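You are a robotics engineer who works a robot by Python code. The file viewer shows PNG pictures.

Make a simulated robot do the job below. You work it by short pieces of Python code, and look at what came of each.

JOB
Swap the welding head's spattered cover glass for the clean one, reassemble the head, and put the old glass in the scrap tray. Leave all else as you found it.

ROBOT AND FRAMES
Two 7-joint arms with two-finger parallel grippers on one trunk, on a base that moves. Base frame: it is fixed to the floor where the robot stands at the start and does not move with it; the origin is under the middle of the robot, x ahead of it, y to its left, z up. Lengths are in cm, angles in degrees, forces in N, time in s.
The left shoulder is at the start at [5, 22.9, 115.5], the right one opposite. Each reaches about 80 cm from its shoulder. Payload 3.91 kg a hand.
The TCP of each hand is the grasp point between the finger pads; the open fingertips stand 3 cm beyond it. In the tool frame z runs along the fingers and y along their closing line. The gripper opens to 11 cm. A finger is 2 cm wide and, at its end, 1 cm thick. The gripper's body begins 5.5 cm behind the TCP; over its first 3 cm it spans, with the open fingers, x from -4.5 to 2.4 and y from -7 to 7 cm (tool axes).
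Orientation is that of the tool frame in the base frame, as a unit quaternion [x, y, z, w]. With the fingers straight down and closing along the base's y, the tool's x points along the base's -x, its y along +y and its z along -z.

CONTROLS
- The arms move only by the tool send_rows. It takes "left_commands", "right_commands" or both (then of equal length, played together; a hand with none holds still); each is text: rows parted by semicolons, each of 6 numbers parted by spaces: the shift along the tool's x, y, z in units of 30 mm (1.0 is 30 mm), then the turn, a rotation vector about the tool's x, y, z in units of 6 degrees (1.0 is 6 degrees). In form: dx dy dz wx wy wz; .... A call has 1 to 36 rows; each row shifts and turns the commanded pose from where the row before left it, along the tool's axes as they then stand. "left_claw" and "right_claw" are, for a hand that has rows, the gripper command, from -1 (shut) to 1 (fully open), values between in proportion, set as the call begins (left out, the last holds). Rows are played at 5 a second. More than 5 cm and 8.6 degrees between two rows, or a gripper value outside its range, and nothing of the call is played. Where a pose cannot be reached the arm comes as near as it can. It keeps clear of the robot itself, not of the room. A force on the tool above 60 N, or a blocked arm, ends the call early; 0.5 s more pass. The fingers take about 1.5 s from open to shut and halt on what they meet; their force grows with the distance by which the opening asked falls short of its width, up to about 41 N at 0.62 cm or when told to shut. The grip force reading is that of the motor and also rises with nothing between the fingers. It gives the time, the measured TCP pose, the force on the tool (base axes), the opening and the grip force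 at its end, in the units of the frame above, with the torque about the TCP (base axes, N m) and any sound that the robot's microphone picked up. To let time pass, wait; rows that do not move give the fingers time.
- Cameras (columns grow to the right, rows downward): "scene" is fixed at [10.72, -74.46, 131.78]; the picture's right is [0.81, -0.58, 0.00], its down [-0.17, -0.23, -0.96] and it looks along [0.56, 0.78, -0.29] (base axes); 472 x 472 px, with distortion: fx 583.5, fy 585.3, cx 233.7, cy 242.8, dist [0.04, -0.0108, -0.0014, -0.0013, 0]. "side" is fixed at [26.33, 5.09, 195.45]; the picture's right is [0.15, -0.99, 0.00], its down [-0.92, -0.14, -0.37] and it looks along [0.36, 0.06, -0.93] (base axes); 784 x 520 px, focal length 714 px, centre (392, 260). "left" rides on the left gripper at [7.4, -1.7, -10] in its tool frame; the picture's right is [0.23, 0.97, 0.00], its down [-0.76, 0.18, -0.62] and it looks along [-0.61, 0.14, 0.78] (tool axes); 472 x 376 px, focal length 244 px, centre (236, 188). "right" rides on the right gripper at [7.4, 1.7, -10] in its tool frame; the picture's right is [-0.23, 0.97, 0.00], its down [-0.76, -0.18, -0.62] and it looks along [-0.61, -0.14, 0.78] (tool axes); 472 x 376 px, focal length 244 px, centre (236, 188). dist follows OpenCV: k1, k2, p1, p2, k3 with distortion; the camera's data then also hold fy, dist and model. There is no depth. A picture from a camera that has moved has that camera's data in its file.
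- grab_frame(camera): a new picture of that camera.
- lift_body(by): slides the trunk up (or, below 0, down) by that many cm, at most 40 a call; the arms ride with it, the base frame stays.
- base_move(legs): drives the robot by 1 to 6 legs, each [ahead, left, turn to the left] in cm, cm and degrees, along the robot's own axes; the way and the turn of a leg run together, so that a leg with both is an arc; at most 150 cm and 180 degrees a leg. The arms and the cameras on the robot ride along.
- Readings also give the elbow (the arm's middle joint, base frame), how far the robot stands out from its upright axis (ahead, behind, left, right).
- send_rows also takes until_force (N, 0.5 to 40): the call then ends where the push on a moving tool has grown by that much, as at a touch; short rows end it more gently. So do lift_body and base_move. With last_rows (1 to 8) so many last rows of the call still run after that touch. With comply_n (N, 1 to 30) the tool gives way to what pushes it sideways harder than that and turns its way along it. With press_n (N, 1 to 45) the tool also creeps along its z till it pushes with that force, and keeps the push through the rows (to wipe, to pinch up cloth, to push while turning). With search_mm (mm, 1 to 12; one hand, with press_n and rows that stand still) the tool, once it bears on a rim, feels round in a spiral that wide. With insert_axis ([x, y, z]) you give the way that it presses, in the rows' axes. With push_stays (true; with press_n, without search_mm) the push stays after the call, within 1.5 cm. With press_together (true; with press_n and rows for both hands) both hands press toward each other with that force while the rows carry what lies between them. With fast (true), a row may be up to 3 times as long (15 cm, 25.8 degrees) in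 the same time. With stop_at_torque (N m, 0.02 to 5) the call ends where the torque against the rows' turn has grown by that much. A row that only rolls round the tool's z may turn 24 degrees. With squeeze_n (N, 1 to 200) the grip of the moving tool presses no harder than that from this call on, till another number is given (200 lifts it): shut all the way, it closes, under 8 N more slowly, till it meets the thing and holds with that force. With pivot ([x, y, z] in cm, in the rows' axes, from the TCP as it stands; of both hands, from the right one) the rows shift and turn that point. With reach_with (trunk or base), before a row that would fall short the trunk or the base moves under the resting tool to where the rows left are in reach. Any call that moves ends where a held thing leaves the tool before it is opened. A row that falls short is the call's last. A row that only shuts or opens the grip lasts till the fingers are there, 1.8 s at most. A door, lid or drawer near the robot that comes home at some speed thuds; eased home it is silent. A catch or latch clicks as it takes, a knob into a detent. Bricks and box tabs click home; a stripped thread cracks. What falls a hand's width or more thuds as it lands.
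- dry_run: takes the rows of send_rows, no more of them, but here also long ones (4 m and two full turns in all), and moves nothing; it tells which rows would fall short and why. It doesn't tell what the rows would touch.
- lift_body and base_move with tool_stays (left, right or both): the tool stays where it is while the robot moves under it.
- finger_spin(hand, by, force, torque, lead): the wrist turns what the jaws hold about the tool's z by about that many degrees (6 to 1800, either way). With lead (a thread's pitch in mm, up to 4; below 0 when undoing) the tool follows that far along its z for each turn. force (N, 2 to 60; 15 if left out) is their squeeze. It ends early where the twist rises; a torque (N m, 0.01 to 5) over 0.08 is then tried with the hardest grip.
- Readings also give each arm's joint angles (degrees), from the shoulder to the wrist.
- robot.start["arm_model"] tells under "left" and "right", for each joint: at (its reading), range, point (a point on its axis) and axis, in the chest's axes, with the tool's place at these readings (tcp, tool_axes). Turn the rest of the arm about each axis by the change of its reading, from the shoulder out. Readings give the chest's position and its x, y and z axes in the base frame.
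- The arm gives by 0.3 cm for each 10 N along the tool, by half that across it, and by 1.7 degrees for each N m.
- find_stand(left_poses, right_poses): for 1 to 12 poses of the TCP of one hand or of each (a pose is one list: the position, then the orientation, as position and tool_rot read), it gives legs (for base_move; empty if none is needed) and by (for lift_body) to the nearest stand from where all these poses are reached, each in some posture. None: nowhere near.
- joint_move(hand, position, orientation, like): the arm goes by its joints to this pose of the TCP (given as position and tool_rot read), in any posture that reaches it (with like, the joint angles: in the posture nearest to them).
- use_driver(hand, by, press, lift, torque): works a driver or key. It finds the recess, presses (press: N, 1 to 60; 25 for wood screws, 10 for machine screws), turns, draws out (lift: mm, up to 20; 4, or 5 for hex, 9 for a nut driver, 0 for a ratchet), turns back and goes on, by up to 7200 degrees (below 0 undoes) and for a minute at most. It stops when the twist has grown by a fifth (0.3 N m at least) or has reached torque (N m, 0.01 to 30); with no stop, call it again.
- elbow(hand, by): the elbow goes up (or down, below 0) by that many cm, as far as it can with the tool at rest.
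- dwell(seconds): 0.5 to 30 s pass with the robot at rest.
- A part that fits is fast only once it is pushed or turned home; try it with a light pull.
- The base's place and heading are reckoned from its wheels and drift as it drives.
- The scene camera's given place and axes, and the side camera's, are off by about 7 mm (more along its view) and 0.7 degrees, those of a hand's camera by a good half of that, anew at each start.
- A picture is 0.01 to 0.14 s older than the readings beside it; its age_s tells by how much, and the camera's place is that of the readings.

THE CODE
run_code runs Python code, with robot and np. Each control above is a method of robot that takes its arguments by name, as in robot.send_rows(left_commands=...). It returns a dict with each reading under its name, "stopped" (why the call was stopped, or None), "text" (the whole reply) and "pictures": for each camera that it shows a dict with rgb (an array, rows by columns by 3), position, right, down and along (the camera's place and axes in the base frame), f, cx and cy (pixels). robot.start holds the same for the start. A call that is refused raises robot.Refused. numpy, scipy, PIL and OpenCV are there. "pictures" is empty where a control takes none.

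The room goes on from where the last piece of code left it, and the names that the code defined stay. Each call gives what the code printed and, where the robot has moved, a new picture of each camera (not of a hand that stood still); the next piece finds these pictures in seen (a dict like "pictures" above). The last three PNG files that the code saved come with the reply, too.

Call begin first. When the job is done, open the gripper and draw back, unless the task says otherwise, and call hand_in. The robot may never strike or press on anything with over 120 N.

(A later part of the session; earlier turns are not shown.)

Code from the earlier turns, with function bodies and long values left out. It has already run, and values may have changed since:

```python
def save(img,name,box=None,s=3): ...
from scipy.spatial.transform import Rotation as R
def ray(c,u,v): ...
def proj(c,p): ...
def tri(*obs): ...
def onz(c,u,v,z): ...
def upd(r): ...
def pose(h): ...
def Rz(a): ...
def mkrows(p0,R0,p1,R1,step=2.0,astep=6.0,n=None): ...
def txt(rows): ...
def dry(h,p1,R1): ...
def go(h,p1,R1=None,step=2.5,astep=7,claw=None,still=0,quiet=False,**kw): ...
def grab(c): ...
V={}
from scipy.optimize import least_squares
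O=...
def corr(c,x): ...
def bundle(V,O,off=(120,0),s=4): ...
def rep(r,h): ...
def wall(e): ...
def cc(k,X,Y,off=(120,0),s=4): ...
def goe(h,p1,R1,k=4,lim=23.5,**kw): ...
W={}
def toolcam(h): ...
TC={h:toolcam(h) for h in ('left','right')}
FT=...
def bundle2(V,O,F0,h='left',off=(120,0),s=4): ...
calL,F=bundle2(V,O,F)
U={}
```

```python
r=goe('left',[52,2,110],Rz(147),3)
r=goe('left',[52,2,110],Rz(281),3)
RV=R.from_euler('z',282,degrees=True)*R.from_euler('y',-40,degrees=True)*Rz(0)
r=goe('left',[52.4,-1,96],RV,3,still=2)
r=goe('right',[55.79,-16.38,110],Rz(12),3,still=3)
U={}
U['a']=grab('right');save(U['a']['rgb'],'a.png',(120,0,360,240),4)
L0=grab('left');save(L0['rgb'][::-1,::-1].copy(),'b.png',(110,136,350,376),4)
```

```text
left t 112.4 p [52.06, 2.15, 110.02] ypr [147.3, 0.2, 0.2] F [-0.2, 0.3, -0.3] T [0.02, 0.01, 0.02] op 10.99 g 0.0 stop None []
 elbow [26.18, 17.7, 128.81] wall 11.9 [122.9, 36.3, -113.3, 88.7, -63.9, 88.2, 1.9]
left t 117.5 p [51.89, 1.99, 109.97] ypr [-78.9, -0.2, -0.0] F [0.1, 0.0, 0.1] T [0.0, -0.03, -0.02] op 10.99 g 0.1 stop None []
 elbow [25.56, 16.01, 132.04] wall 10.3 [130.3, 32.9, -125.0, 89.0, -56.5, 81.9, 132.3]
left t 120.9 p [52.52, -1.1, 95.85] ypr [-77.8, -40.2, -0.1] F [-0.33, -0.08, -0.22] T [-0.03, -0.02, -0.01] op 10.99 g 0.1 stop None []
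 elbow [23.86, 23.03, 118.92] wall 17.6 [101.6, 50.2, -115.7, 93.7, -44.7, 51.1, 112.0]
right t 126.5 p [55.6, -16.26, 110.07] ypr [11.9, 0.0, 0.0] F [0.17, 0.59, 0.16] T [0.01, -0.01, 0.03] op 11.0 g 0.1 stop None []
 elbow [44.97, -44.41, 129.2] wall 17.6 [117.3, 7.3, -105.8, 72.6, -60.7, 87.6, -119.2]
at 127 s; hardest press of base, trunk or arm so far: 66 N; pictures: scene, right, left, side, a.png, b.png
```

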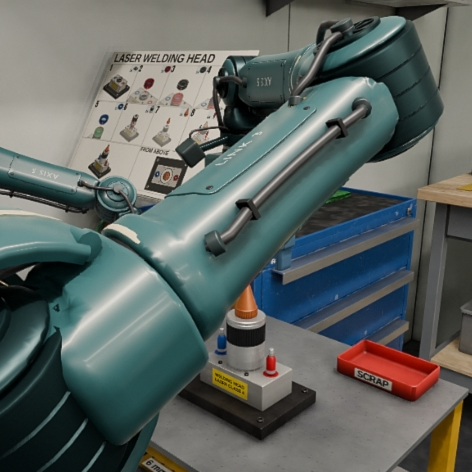

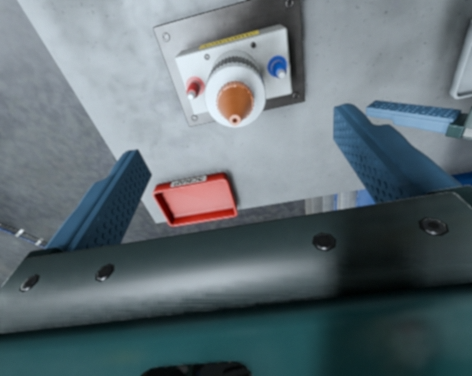

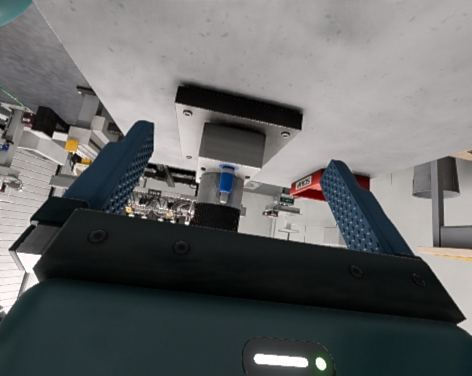

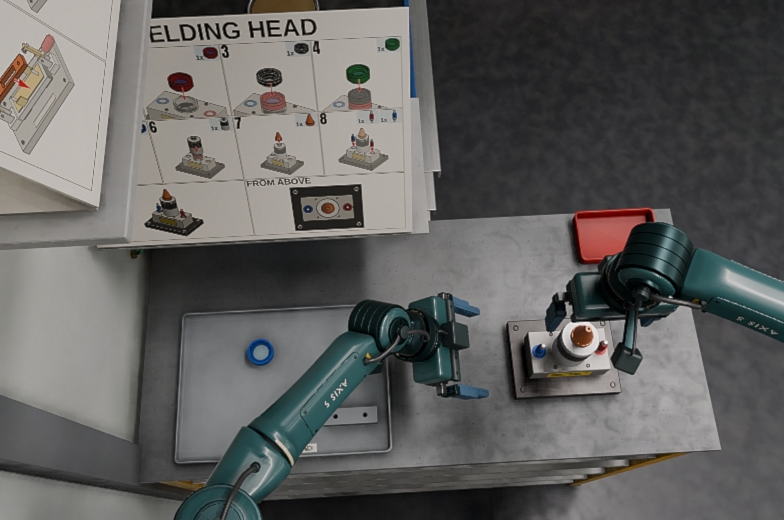

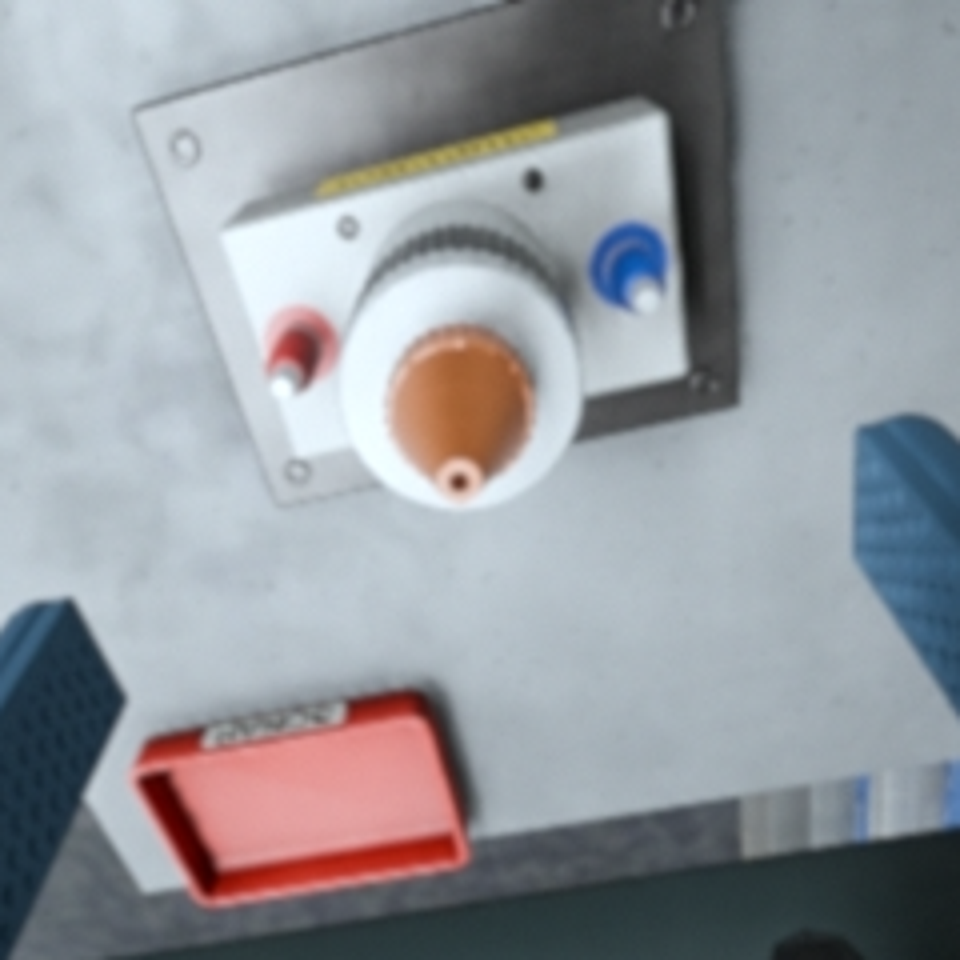

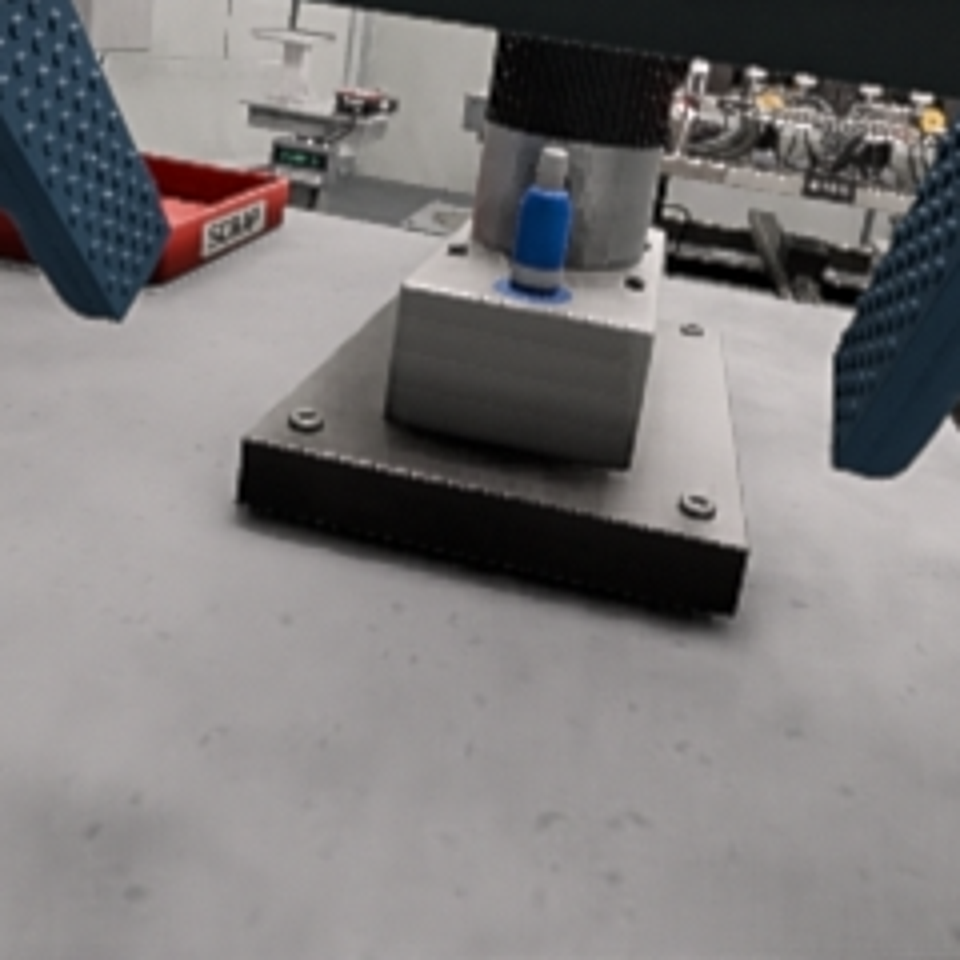

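```python
CMD={h:pose(h) for h in ('left','right')}
def blend(h,g):
    p,Rm=pose(h);pc,Rc=CMD[h]
    CMD[h]=(pc+g*(p-pc),Rc*R.from_rotvec(g*(Rc.inv()*Rm).as_rotvec()))
def go(h,p1,R1=None,step=2.5,astep=7,claw=None,still=0,quiet=False,g=0.35,**kw):
    p0,R0=CMD[h]
    if R1 is None:R1=R0
    rows=mkrows(p0,R0,p1,R1,step,astep)+[np.zeros(6)]*still
    while rows:
        a={h+'_commands':txt(rows[:36])};rows=rows[36:]
        if claw is not None:a[h+'_claw']=claw
        r=upd(robot.send_rows(**a,**kw))
        if r['stopped'] or 'out of reach' in r['text']:break
    CMD[h]=(np.array(p1,float),R1)
    if r['stopped'] or 'out of reach' in r['text'] or 'press_n' in kw or 'comply_n' in kw: blend(h,1)
    else: blend(h,g)
    if not quiet:rep(r,h)
    return r
def goe(h,p1,R1,k=4,lim=23.5,**kw):
    p0,R0=CMD[h];p1=np.array(p1,float);rv=(R0.inv()*R1).as_rotvec()
    for i in range(1,k+1):
        r=go(h,p0+(p1-p0)*i/k,R0*R.from_rotvec(rv*i/k),quiet=True,**kw)
        e=r['left_elbow']
        if r['stopped'] or wall(e)>lim or 'leant' in r['text'] or 'out of reach' in r['text']: print('HALT',e);break
    rep(r,h);print(' elbow',r[h+'_elbow'],'wall',round(wall(r['left_elbow']),1),r[h+'_joint angles']);return r
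AX=np.array([55.79,-16.37])
r=goe('left',[52.2,1,100.5],RV,1,still=2)
r=goe('right',[*AX,109],Rz(-168+90),2,still=3)
U['b']=grab('right');save(U['b']['rgb'],'a.png',(120,0,360,240),4)
r=goe('right',[*AX,109],Rz(-168),2,still=3)
U['c']=grab('right');save(U['c']['rgb'],'b.png',(120,0,360,240),4)
r=goe('right',[*AX,109],Rz(-78),2,still=3)
```

```text
left t 127.6 p [52.23, 1.09, 100.59] ypr [-78.3, -40.0, -0.0] F [-0.4, 0.73, -0.03] T [0.0, -0.01, 0.02] op 10.99 g 0.1 stop None []
 elbow [22.26, 23.89, 120.47] wall 18.7 [106.4, 52.9, -113.8, 92.9, -43.3, 58.6, 112.5]
right t 131.8 p [55.82, -16.42, 108.85] ypr [-78.0, -0.1, -0.2] F [-0.04, 0.08, 0.05] T [0.01, -0.05, 0.0] op 11.0 g 0.0 stop None []
 elbow [42.96, -43.29, 132.14] wall 18.6 [124.5, 4.1, -119.6, 73.1, -48.6, 79.1, -34.5]
right t 136.0 p [55.76, -16.38, 108.99] ypr [-168.1, 0.0, -0.1] F [0.06, -0.17, -0.36] T [-0.04, -0.02, 0.01] op 11.0 g 0.0 stop None []
 elbow [41.63, -42.37, 134.01] wall 18.4 [128.8, 1.6, -126.5, 73.3, -41.0, 75.4, 51.9]
right t 140.2 p [55.7, -16.51, 109.06] ypr [-77.9, 0.2, 0.0] F [-0.15, -0.07, 0.25] T [0.01, 0.0, 0.01] op 11.0 g 0.0 stop None []
 elbow [44.65, -44.26, 130.36] wall 18.8 [119.8, 6.7, -111.6, 73.5, -56.5, 83.3, -31.0]
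at 140 s; hardest press of base, trunk or arm so far: 66 N; pictures: scene, right, left, side, a.png, b.png
```

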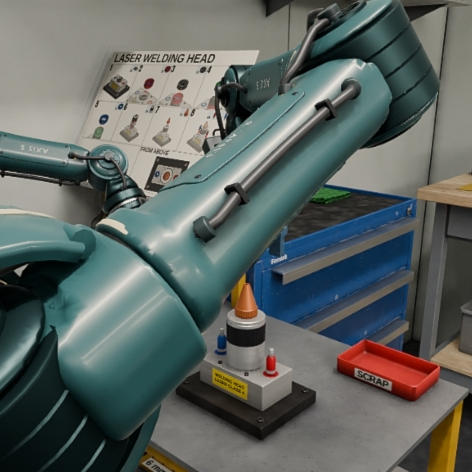

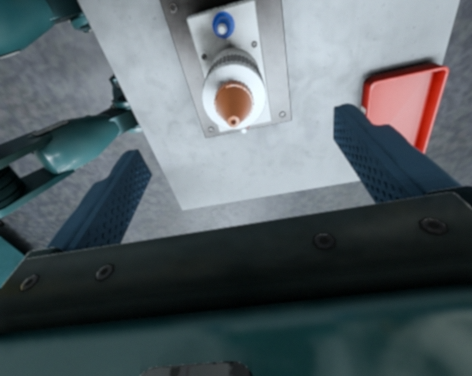

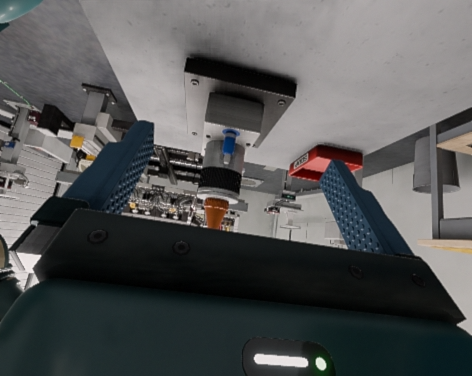

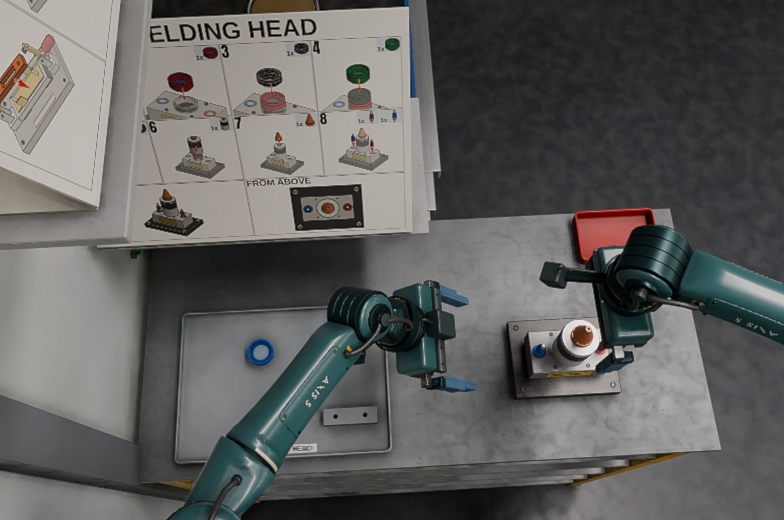

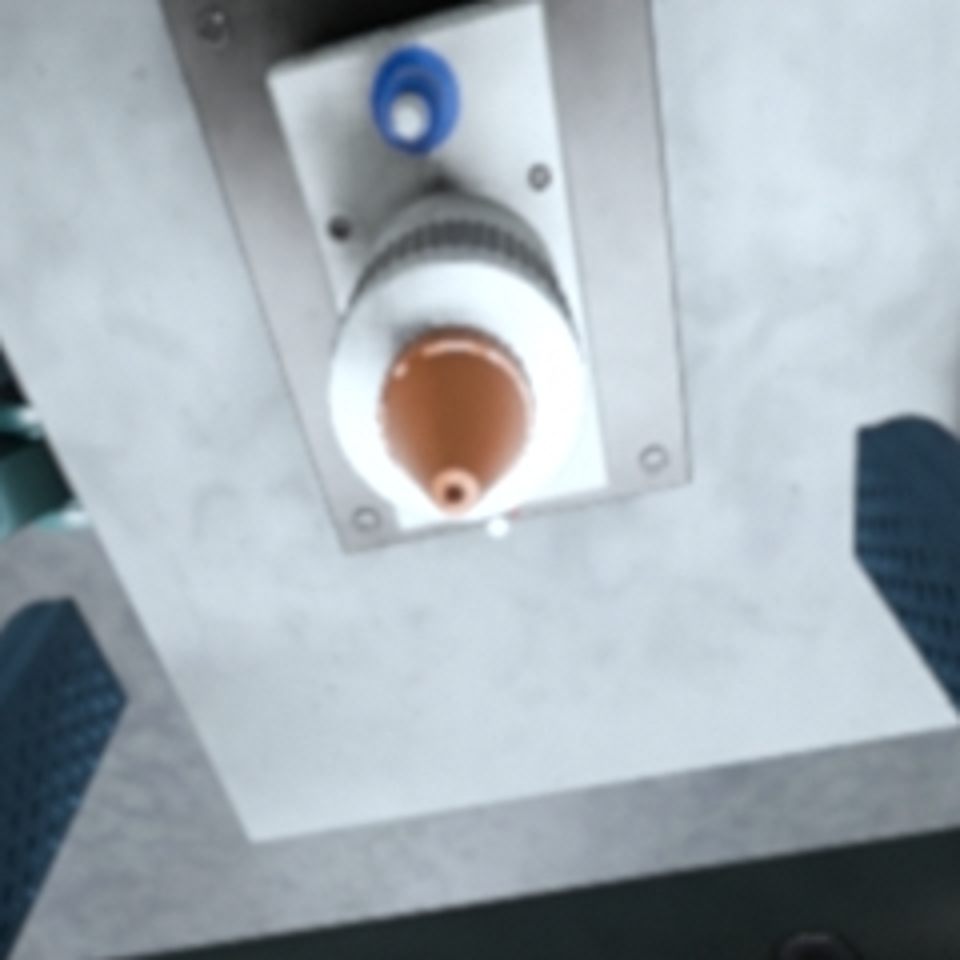

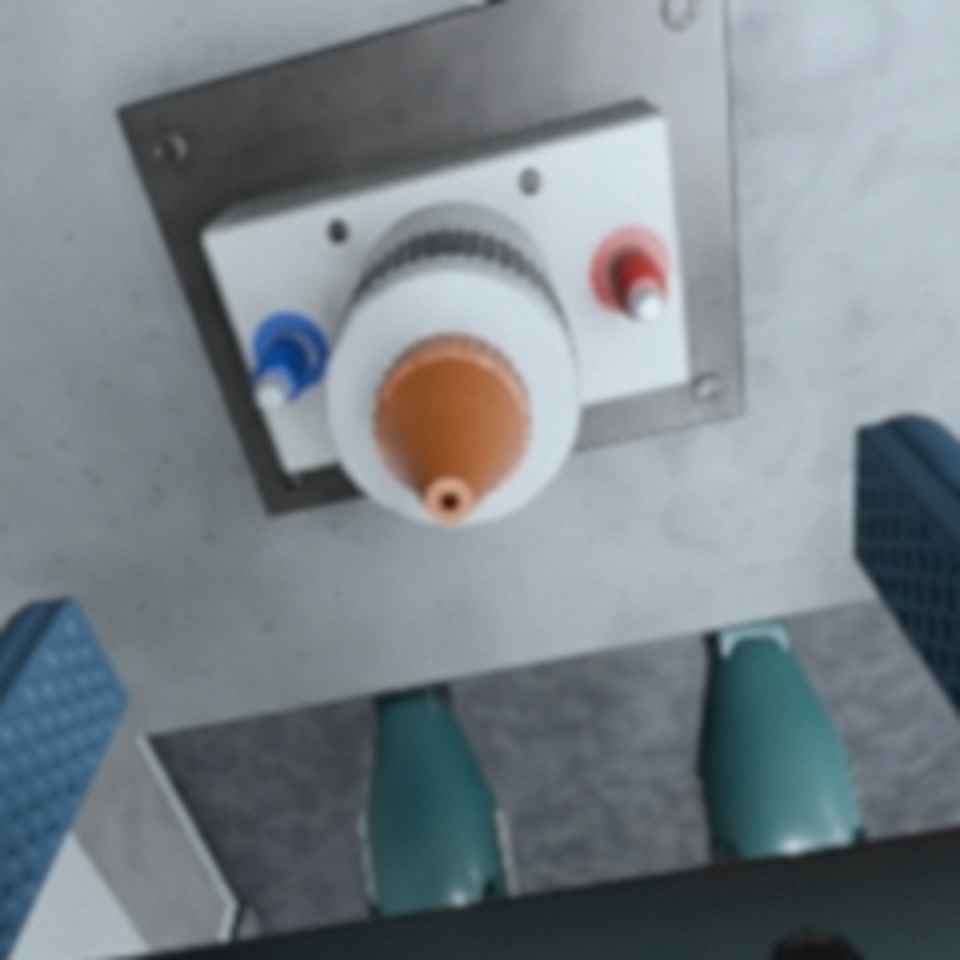

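```python
OR={'a':dict(N=(458,481),RP=(284,383),BP=(645,298),sNR=(348,227),sNL=(533,180),pNR=(185,148),pNL=(677,12),pFR=(297,471),pFL=(703,381)),
'b':dict(N=(454,492),BP=(408,117),RP=(498,526),sNL=(339,229),sFL=(540,176),pNL=(213,26),pNR=(367,518),pFR=(654,458)),
'c':dict(N=(450,500),BP=(272,395),RP=(646,304),sFL=(338,231),sFR=(530,181),pFL=(171,150),pFR=(678,9),pNR=(707,387))}
FT['right']=[((1,-5.5,3),(138,149.8)),((-1,-5.5,3),(151.5,174.3)),((1,5.5,3),(334,107)),((-1,5.5,3),(333.8,138))]
calR,FR=bundle2(U,OR,F,'right')
r=go('right',[*AX,102.5],Rz(-78),step=1,until_force=4)
r=go('right',[*AX,99.2],Rz(-78),step=0.5,until_force=4,still=3)
def lv(name='b.png',box=(140,140,340,340),s=5):
    c=grab('left');save(c['rgb'][::-1,::-1].copy(),name,box,s);return c
lv()
```

```text
cal [ 0.132  0.333  0.961 -0.086 -0.05  -0.036] rms 0.7838278539201421
[[-0.2, -1.5], [1.3, 1.4], [-0.2, -1.4], [-0.6, 1.9]]
BP [ 54.8  -11.92  95.34]
N [ 55.7  -16.24 103.41]
RP [ 56.6  -20.55  95.46]
pFL [58.94 -8.77 88.52]
pFR [ 61.63 -21.76  88.57]
pNL [ 49.73 -10.6   88.38]
pNR [ 52.45 -23.72  88.4 ]
sFL [ 57.63 -13.43  92.21]
sFR [136.35   9.84 619.12]
sNL [ 52.84 -14.42  92.25]
sNR [  6.34   9.99 353.1 ]
right t 143.2 p [55.9, -16.36, 102.41] ypr [-78.0, 0.0, 0.0] F [0.6, 0.3, 0.4] T [0.01, -0.01, 0.03] op 11.0 g 0.0 stop None []
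right t 145.3 p [55.85, -16.36, 99.13] ypr [-77.9, 0.2, 0.0] F [0.16, 0.14, 0.08] T [0.01, -0.01, 0.0] op 11.0 g 0.0 stop None []
at 145 s; hardest press of base, trunk or arm so far: 66 N; pictures: scene, right, side, b.png
```

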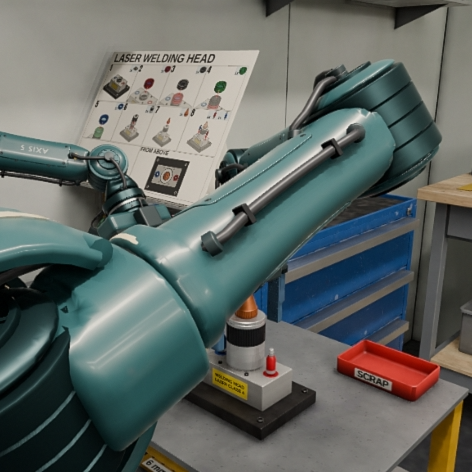

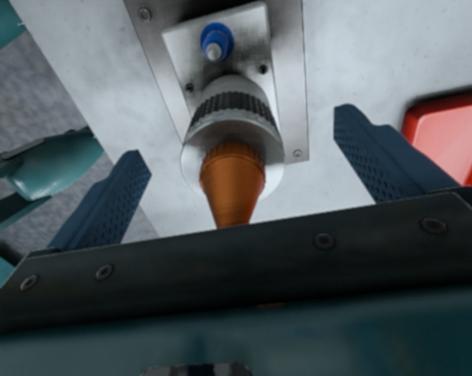

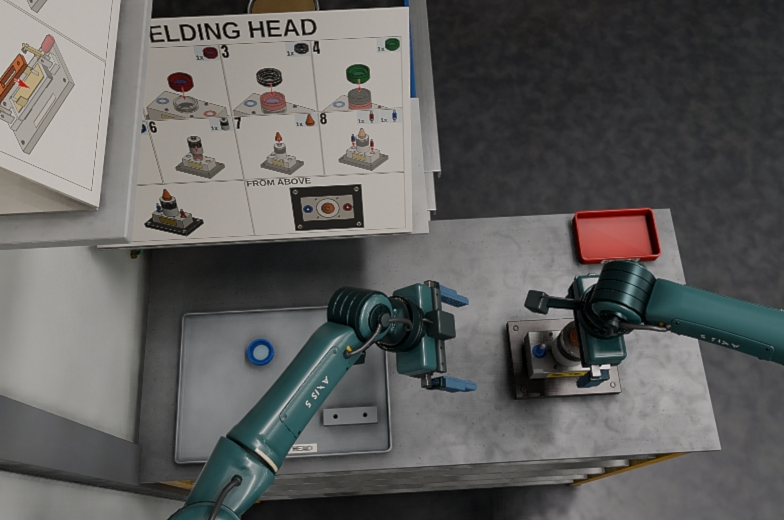

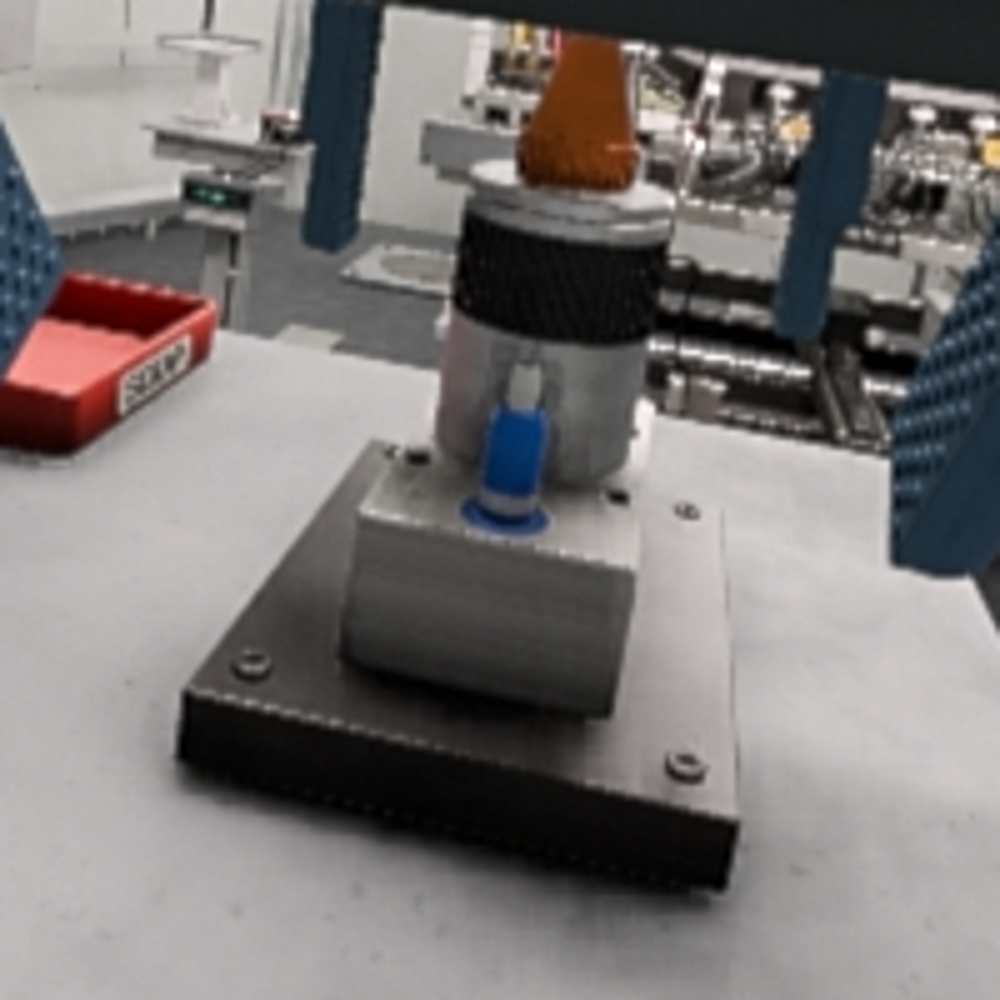

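```python
AXR=np.array([55.72,-16.28])
r=go('right',[*AXR,99.15],Rz(-78),claw=0.15,still=4)
def hold(h,n=3,claw=None,**kw):
    a={h+'_commands':txt([np.zeros(6)]*n)}
    if claw is not None:a[h+'_claw']=claw
    r=upd(robot.send_rows(**a,**kw));rep(r,h);return r
r=hold('right',8,claw=-1,squeeze_n=15)
r=hold('right',5)
lv()
```

```text
right t 146.4 p [55.64, -16.34, 99.21] ypr [-77.9, 0.2, 0.0] F [-0.06, -0.15, 0.09] T [0.02, -0.03, 0.01] op 6.36 g 0.1 stop None []
right t 149.2 p [55.69, -16.33, 99.21] ypr [-77.9, -0.3, 0.1] F [0.13, 0.05, 0.12] T [0.02, 0.03, 0.01] op 5.18 g 11.7 stop None []
right t 150.3 p [55.69, -16.33, 99.21] ypr [-77.9, -0.3, 0.1] F [-0.04, 0.05, -0.01] T [0.02, -0.01, 0.01] op 5.18 g 12.5 stop None []
at 150 s; hardest press of base, trunk or arm so far: 66 N; pictures: scene, right, side, b.png
```

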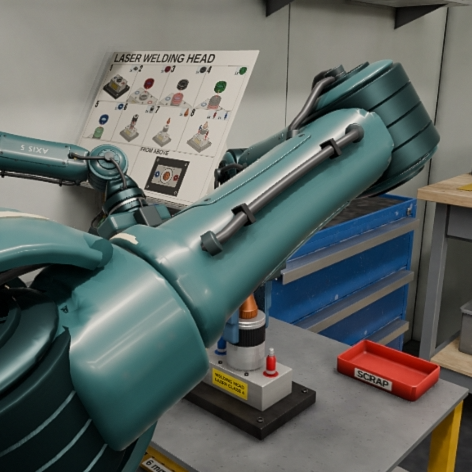

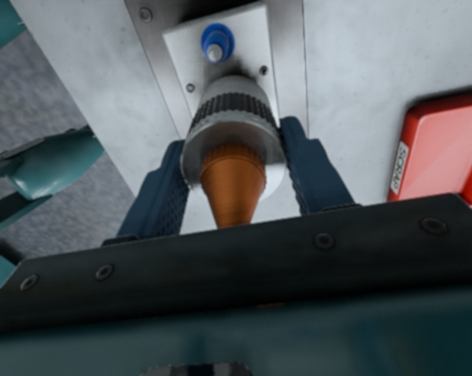

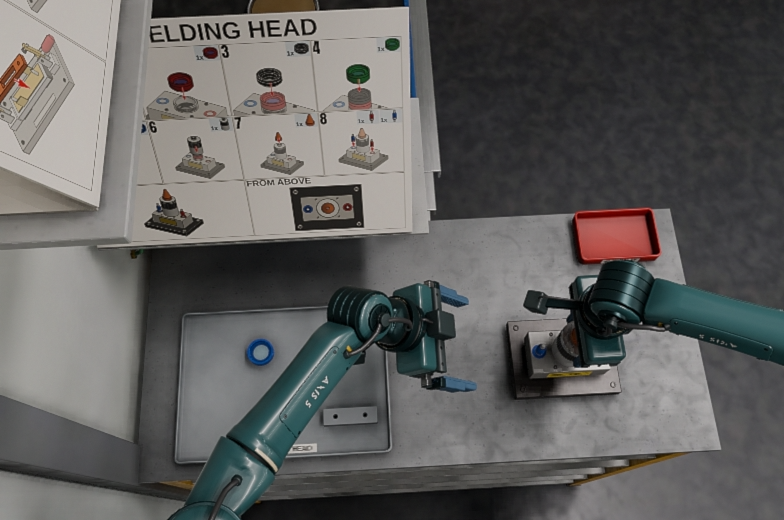

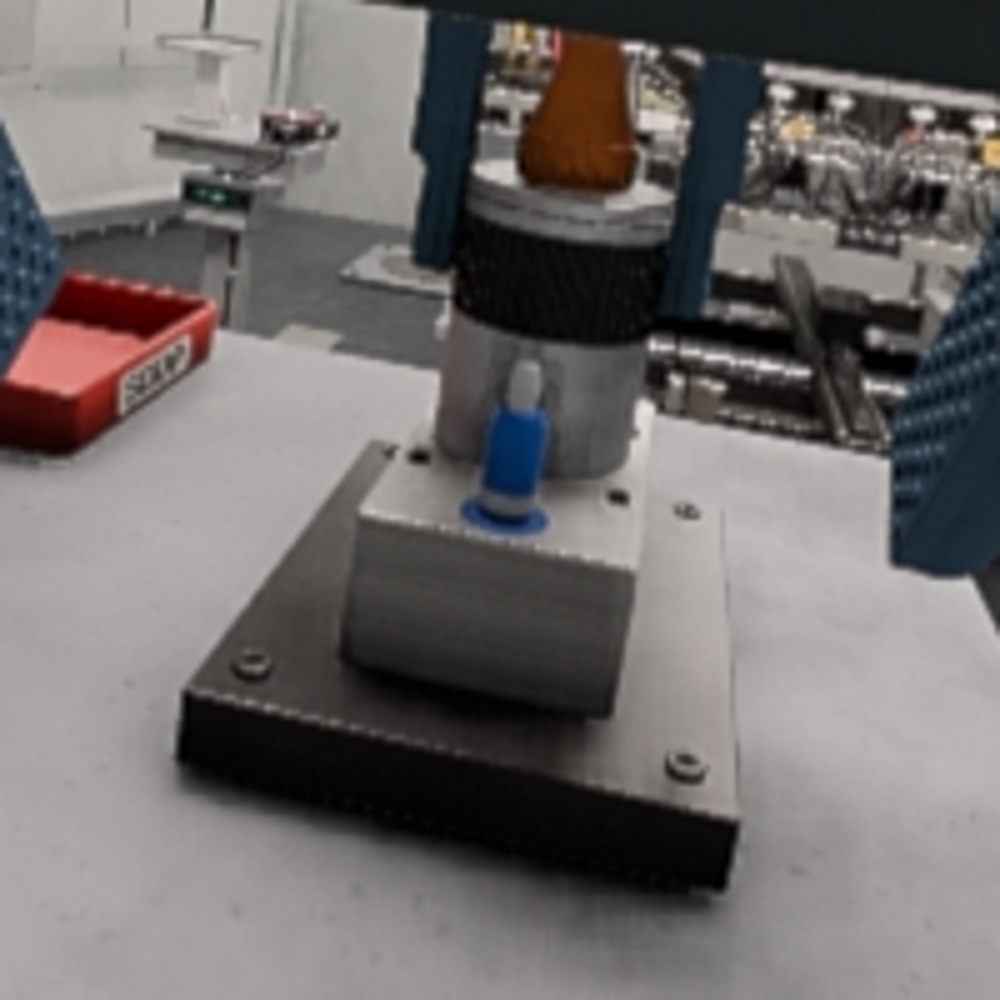

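```python
r=hold('right',5,claw=-1,squeeze_n=35)
G0=(CMD['right'][0].copy(),CMD['right'][1]);G0m=pose('right');print(G0[0])
RG0=grab('right');LG0=grab('left')
def rel(h,d,step=0.1,still=3,**kw):
    p,Rm=CMD[h];return go(h,p+np.array(d,float),Rm,step=step,still=still,g=0,**kw)
r=rel('right',[0,0,0.2],0.05,until_force=10)
r=rel('right',[0,0,0.3],0.05,until_force=8) if not r['stopped'] else r
lv()
```

```text
right t 151.4 p [55.69, -16.33, 99.21] ypr [-77.9, -0.3, 0.1] F [0.08, -0.04, -0.02] T [-0.02, 0.03, 0.01] op 5.18 g 31.5 stop None []
[ 55.692 -16.301  99.171]
right t 153.2 p [55.69, -16.33, 99.21] ypr [-77.9, -0.3, 0.1] F [-0.59, 0.11, -5.29] T [0.01, -0.05, -0.01] op 5.18 g 32.3 stop None []
right t 155.2 p [55.69, -16.33, 99.21] ypr [-77.9, -0.3, 0.1] F [-1.6, -1.5, 0.7] T [-0.08, 0.05, 0.01] op 5.18 g 32.0 stop stopped in row 7 (right hand): the force on the tool changed by as much as was asked; the commanded pose now lies on the row's line, as far along as the tool got ["stopped in row 7 (right hand): the force on the tool changed by as much as was asked; the commanded pose now lies on the row's line, as far along as the tool got"]
at 155 s; hardest press of base, trunk or arm so far: 66 N; pictures: scene, side, b.png
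```

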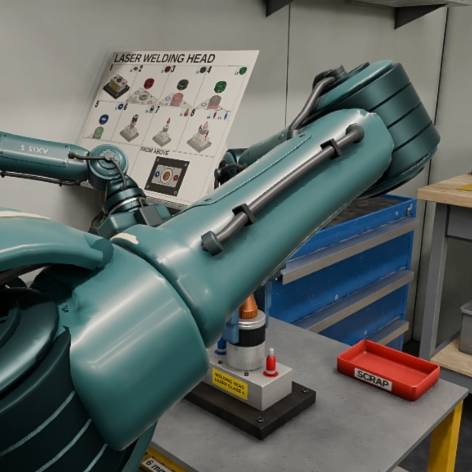

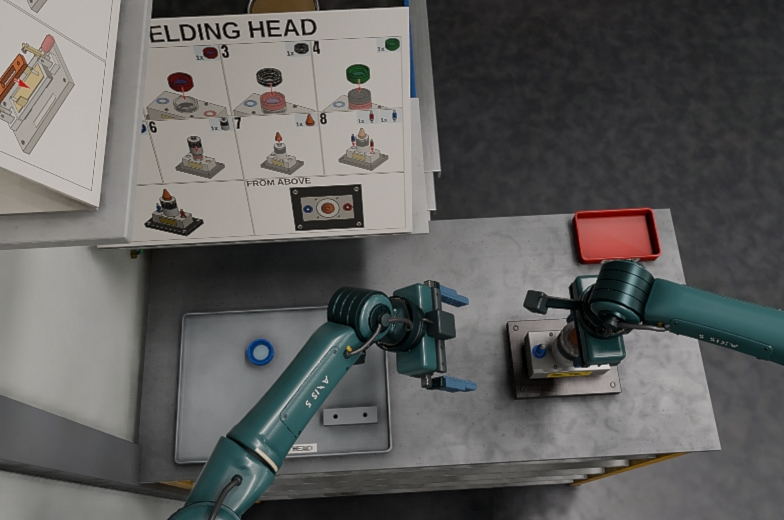

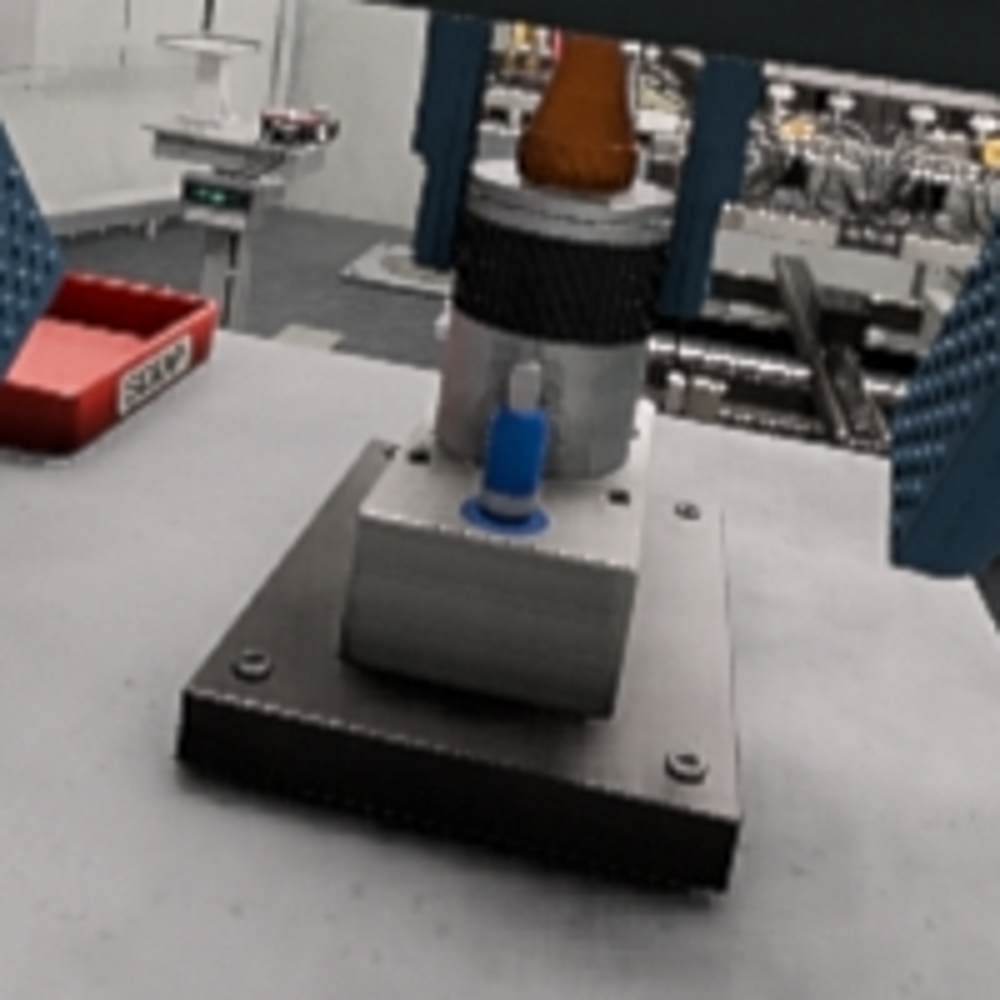

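```python
p,Rm=CMD['right']
r=go('right',p,R.from_euler('z',10,degrees=True)*Rm,astep=0.7,still=3,g=0,stop_at_torque=0.3)
print(r['text'])
lv()
```

```text
right t 156.2 p [55.69, -16.33, 99.21] ypr [-77.2, -0.1, 0.1] F [0.7, 0.7, 0.3] T [-0.02, 0.08, 0.21] op 5.18 g 31.6 stop stopped in row 3 (right hand): the torque grew by the amount asked; the commanded pose is now the measured one ['stopped in row 3 (right hand): the torque grew by the amount asked; the commanded pose is now the measured one']
time: 156.2
left_position: [52.23, 1.09, 100.44]
left_tool_rot: [0.594, 0.728, -0.217, 0.265]
left_contact_force: [-0.1, 0.2, -0.2]
left_wrist_torque: [-0.01, 0.01, -0.03]
left_opening: 10.99
left_grasp_force: 0.0
left_joint angles: [106.5, 52.9, -113.8, 92.9, -43.2, 58.6, 112.6]
left_elbow: [22.23, 23.72, 120.15]
right_position: [55.69, -16.33, 99.21]
right_tool_rot: [0.624, 0.782, 0.0, 0.001]
right_contact_force: [0.7, 0.7, 0.3]
right_wrist_torque: [-0.02, 0.08, 0.21]
right_opening: 5.18
right_grasp_force: 31.6
right_joint angles: [112.2, 6.0, -117.1, 77.9, -62.0, 72.7, -28.6]
right_elbow: [46.24, -43.79, 126.36]
right joints allow a turn about the tool's z of: [220.0, -150.0]
trunk travel left (down, up): [-37.4, 12.9]
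robot x, y, heading: [7.6, -27.08, 11.9]
stands out: [56.3, 29.5, 53.5, 31.2]
chest position: [7.86, -26.82, 115.37]
chest axes: [[0.9781, 0.2081, 0.0], [-0.2081, 0.9781, 0.0], [0.0, 0.0, 1.0]]
hardest press of base, trunk or arm so far: 66 N
stops so far: 1
stopped in row 3 (right hand): the torque grew by the amount asked; the commanded pose is now the measured one
at 156 s; hardest press of base, trunk or arm so far: 66 N; pictures: scene, side, b.png
```

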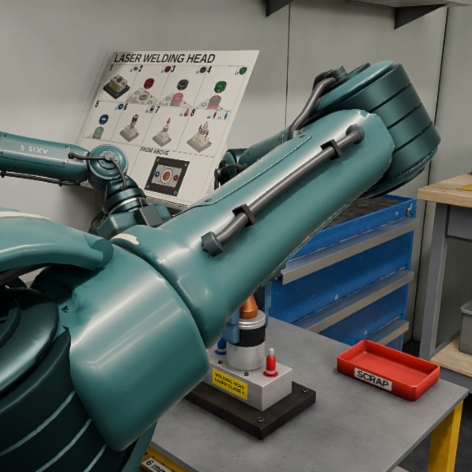

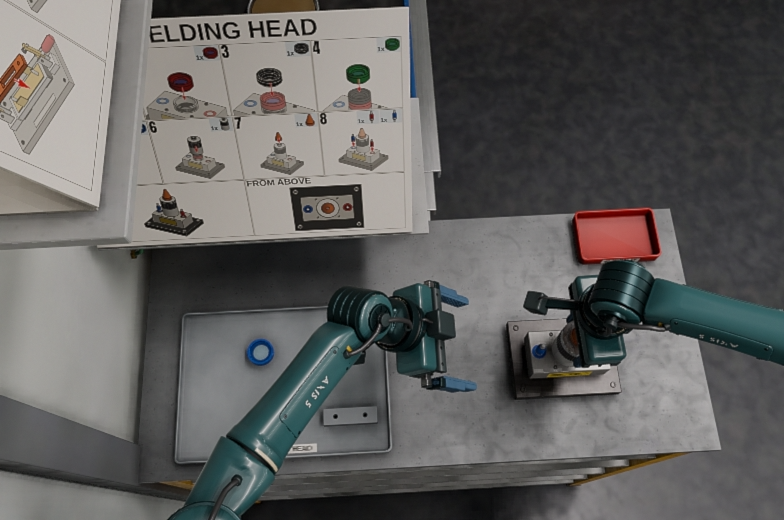

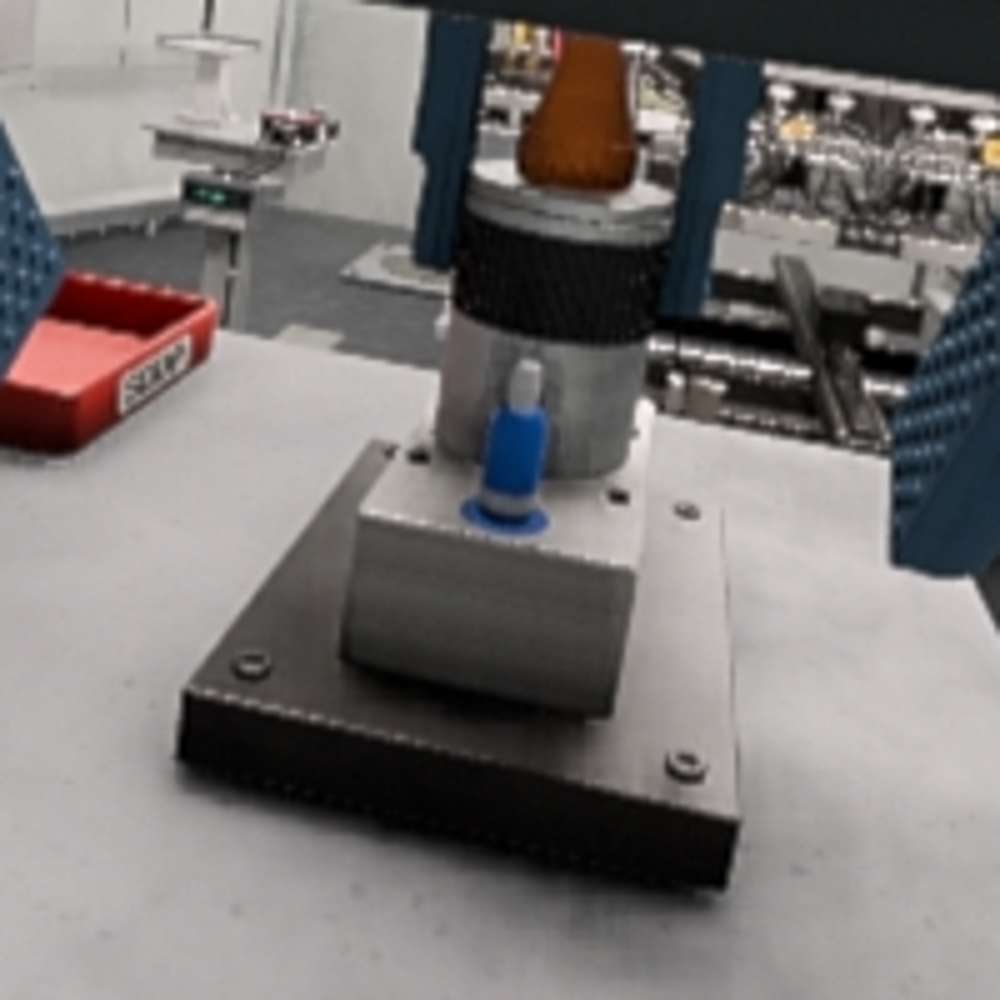

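```python
r=hold('right',4)
p,Rm=CMD['right']
for i in range(4):
    tz=np.mean([upd(robot.dwell(seconds=0.5))['right_wrist_torque'][2] for _ in range(1)])
    print('tz',tz)
    if abs(tz)<0.06:break
    p,Rm=CMD['right'];r=go('right',p,R.from_euler('z',1.7*tz,degrees=True)*Rm,still=3,g=0)
for i in range(8):
    r=rel('right',[0,0,0.1],0.05,still=3)
    f=r['right_mean force'][2]
    if f<-21 or (i>2 and f>-3):break
lv()
```

```text
right t 157.1 p [55.69, -16.33, 99.21] ypr [-77.2, -0.1, 0.1] F [0.62, 0.25, 0.05] T [-0.01, 0.02, 0.25] op 5.18 g 32.2 stop None []
tz 0.22
right t 158.5 p [55.69, -16.33, 99.21] ypr [-77.2, -0.1, 0.1] F [0.51, 0.32, 0.12] T [-0.02, -0.01, 0.28] op 5.18 g 32.6 stop None []
tz 0.24
right t 159.9 p [55.69, -16.33, 99.21] ypr [-77.2, -0.1, 0.1] F [-0.19, 0.63, 0.07] T [-0.01, 0.02, 0.01] op 5.18 g 32.1 stop None []
tz 0.01
right t 161.5 p [55.69, -16.33, 99.21] ypr [-77.2, -0.1, 0.1] F [-0.09, 0.19, -2.76] T [0.02, -0.04, 0.01] op 5.18 g 32.1 stop None []
right t 162.6 p [55.72, -16.46, 99.19] ypr [-77.2, -0.1, 0.1] F [-0.95, 0.25, -5.86] T [0.01, -0.04, -0.04] op 5.18 g 32.6 stop None []
right t 163.7 p [55.72, -16.46, 99.19] ypr [-77.2, -0.1, 0.1] F [-1.21, -0.46, -8.59] T [0.08, -0.03, 0.01] op 5.18 g 32.3 stop None []
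right t 164.8 p [55.72, -16.46, 99.19] ypr [-77.2, -0.1, 0.1] F [-1.9, -0.45, -11.2] T [0.03, -0.07, 0.04] op 5.18 g 32.2 stop None []
right t 165.9 p [55.72, -16.46, 99.19] ypr [-77.2, -0.1, -0.1] F [-2.24, -0.78, -14.42] T [0.03, -0.05, -0.01] op 5.18 g 32.3 stop None []
right t 167.0 p [55.72, -16.46, 99.19] ypr [-77.2, -0.1, -0.1] F [-2.41, -0.15, -16.29] T [0.04, -0.1, 0.01] op 5.18 g 32.3 stop None []
right t 168.1 p [55.72, -16.46, 99.19] ypr [-77.2, -0.1, -0.1] F [-2.67, -0.24, -18.51] T [0.07, -0.1, -0.02] op 5.18 g 32.3 stop None []
right t 169.2 p [55.72, -16.46, 99.19] ypr [-77.2, -0.1, 0.1] F [-3.01, -0.26, -20.89] T [0.08, -0.12, -0.01] op 5.18 g 32.4 stop None []
at 169 s; hardest press of base, trunk or arm so far: 66 N; pictures: scene, side, b.png
```

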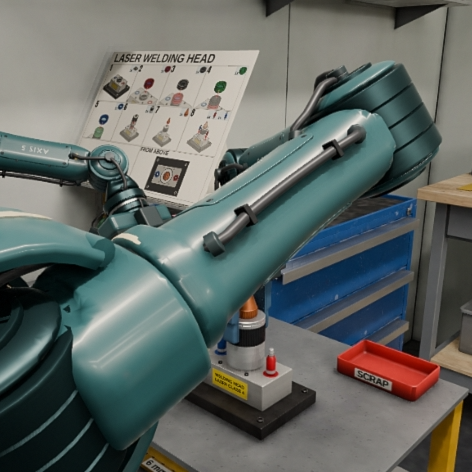

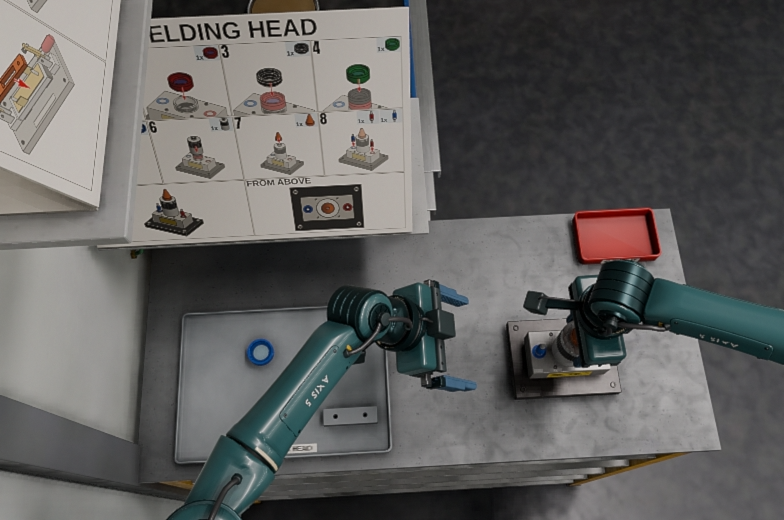

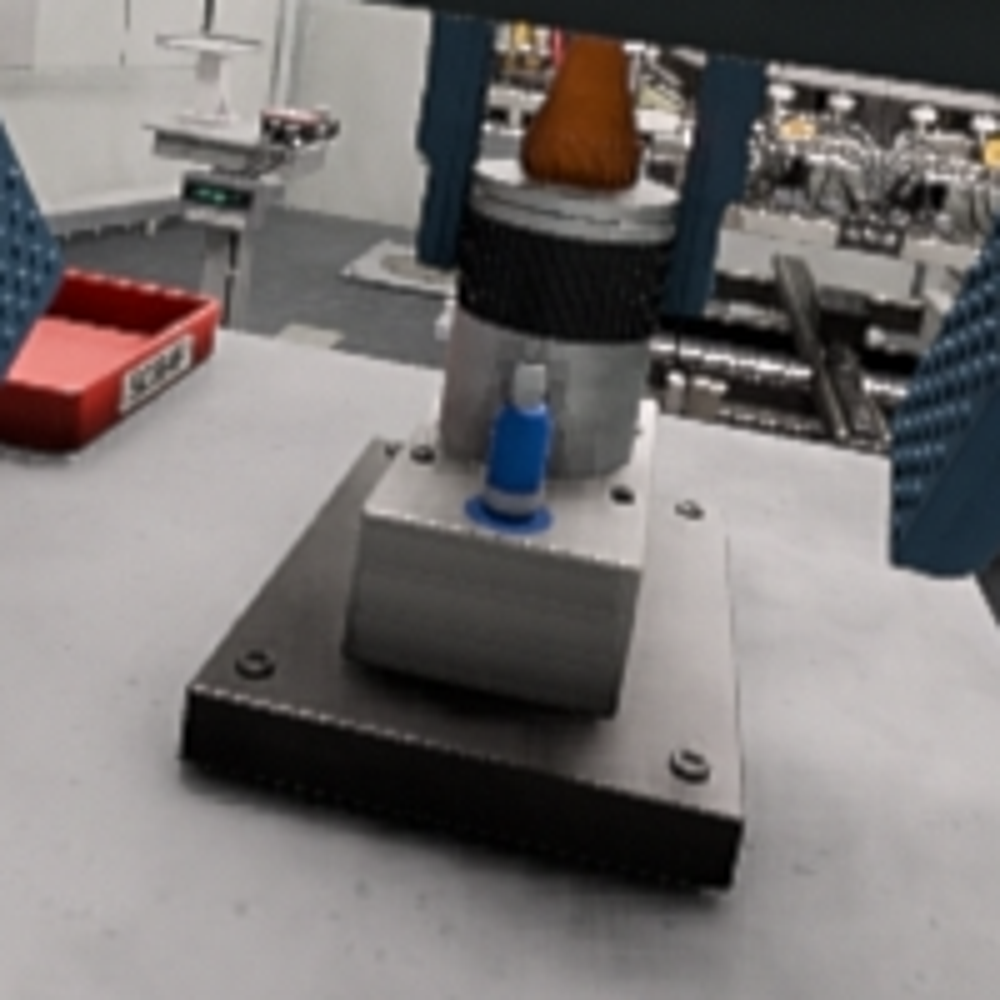

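```python
r=rel('right',[0,0,-0.8],0.1,still=3)
for i in range(10):
    p,Rm=CMD['right'];r=go('right',p,R.from_euler('z',0.5,degrees=True)*Rm,still=3,g=0)
    if abs(r['right_wrist_torque'][2])>0.7:break
lv()
```

```text
right t 171.5 p [55.72, -16.46, 99.19] ypr [-77.2, -0.1, 0.1] F [-3.64, -1.61, -0.01] T [-0.08, 0.08, 0.04] op 5.18 g 32.7 stop None []
right t 172.4 p [55.72, -16.46, 99.19] ypr [-77.2, -0.1, 0.1] F [-4.09, -1.81, -0.11] T [-0.11, 0.06, -0.19] op 5.18 g 32.0 stop None []
right t 173.3 p [55.72, -16.46, 99.19] ypr [-76.8, -0.1, -0.1] F [-4.33, -1.51, 0.1] T [-0.09, 0.09, -0.39] op 5.18 g 32.3 stop None []
right t 174.2 p [55.72, -16.46, 99.19] ypr [-76.4, -0.1, -0.2] F [-4.09, -1.56, -0.34] T [-0.09, 0.07, -0.35] op 5.18 g 32.2 stop None []
right t 175.1 p [55.72, -16.46, 99.19] ypr [-75.8, -0.1, -0.1] F [-4.22, -2.0, -0.43] T [-0.09, 0.07, -0.39] op 5.18 g 32.3 stop None []
right t 176.0 p [55.72, -16.46, 99.19] ypr [-75.4, -0.1, -0.2] F [-4.51, -1.56, -0.15] T [-0.07, 0.07, -0.39] op 5.18 g 32.2 stop None []
right t 176.9 p [55.72, -16.46, 99.19] ypr [-74.7, -0.1, -0.2] F [-4.52, -1.92, 0.18] T [-0.04, 0.02, -0.37] op 5.18 g 32.1 stop None []
right t 177.8 p [55.72, -16.46, 99.19] ypr [-74.3, 0.0, 0.0] F [-4.27, -1.79, -0.01] T [-0.08, 0.04, -0.4] op 5.18 g 32.5 stop None []
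right t 178.7 p [55.72, -16.46, 99.19] ypr [-73.9, -0.1, -0.2] F [-4.34, -1.59, -0.61] T [-0.07, 0.07, -0.39] op 5.18 g 32.2 stop None []
right t 179.6 p [55.72, -16.46, 99.19] ypr [-73.2, -0.1, -0.1] F [-4.6, -1.5, -0.01] T [-0.09, 0.07, -0.39] op 5.18 g 32.3 stop None []
right t 180.5 p [55.72, -16.46, 99.19] ypr [-72.8, -0.1, -0.2] F [-4.52, -2.19, -0.27] T [-0.06, 0.07, -0.39] op 5.18 g 32.7 stop None []
at 181 s; hardest press of base, trunk or arm so far: 66 N; pictures: scene, right, side, b.png
```

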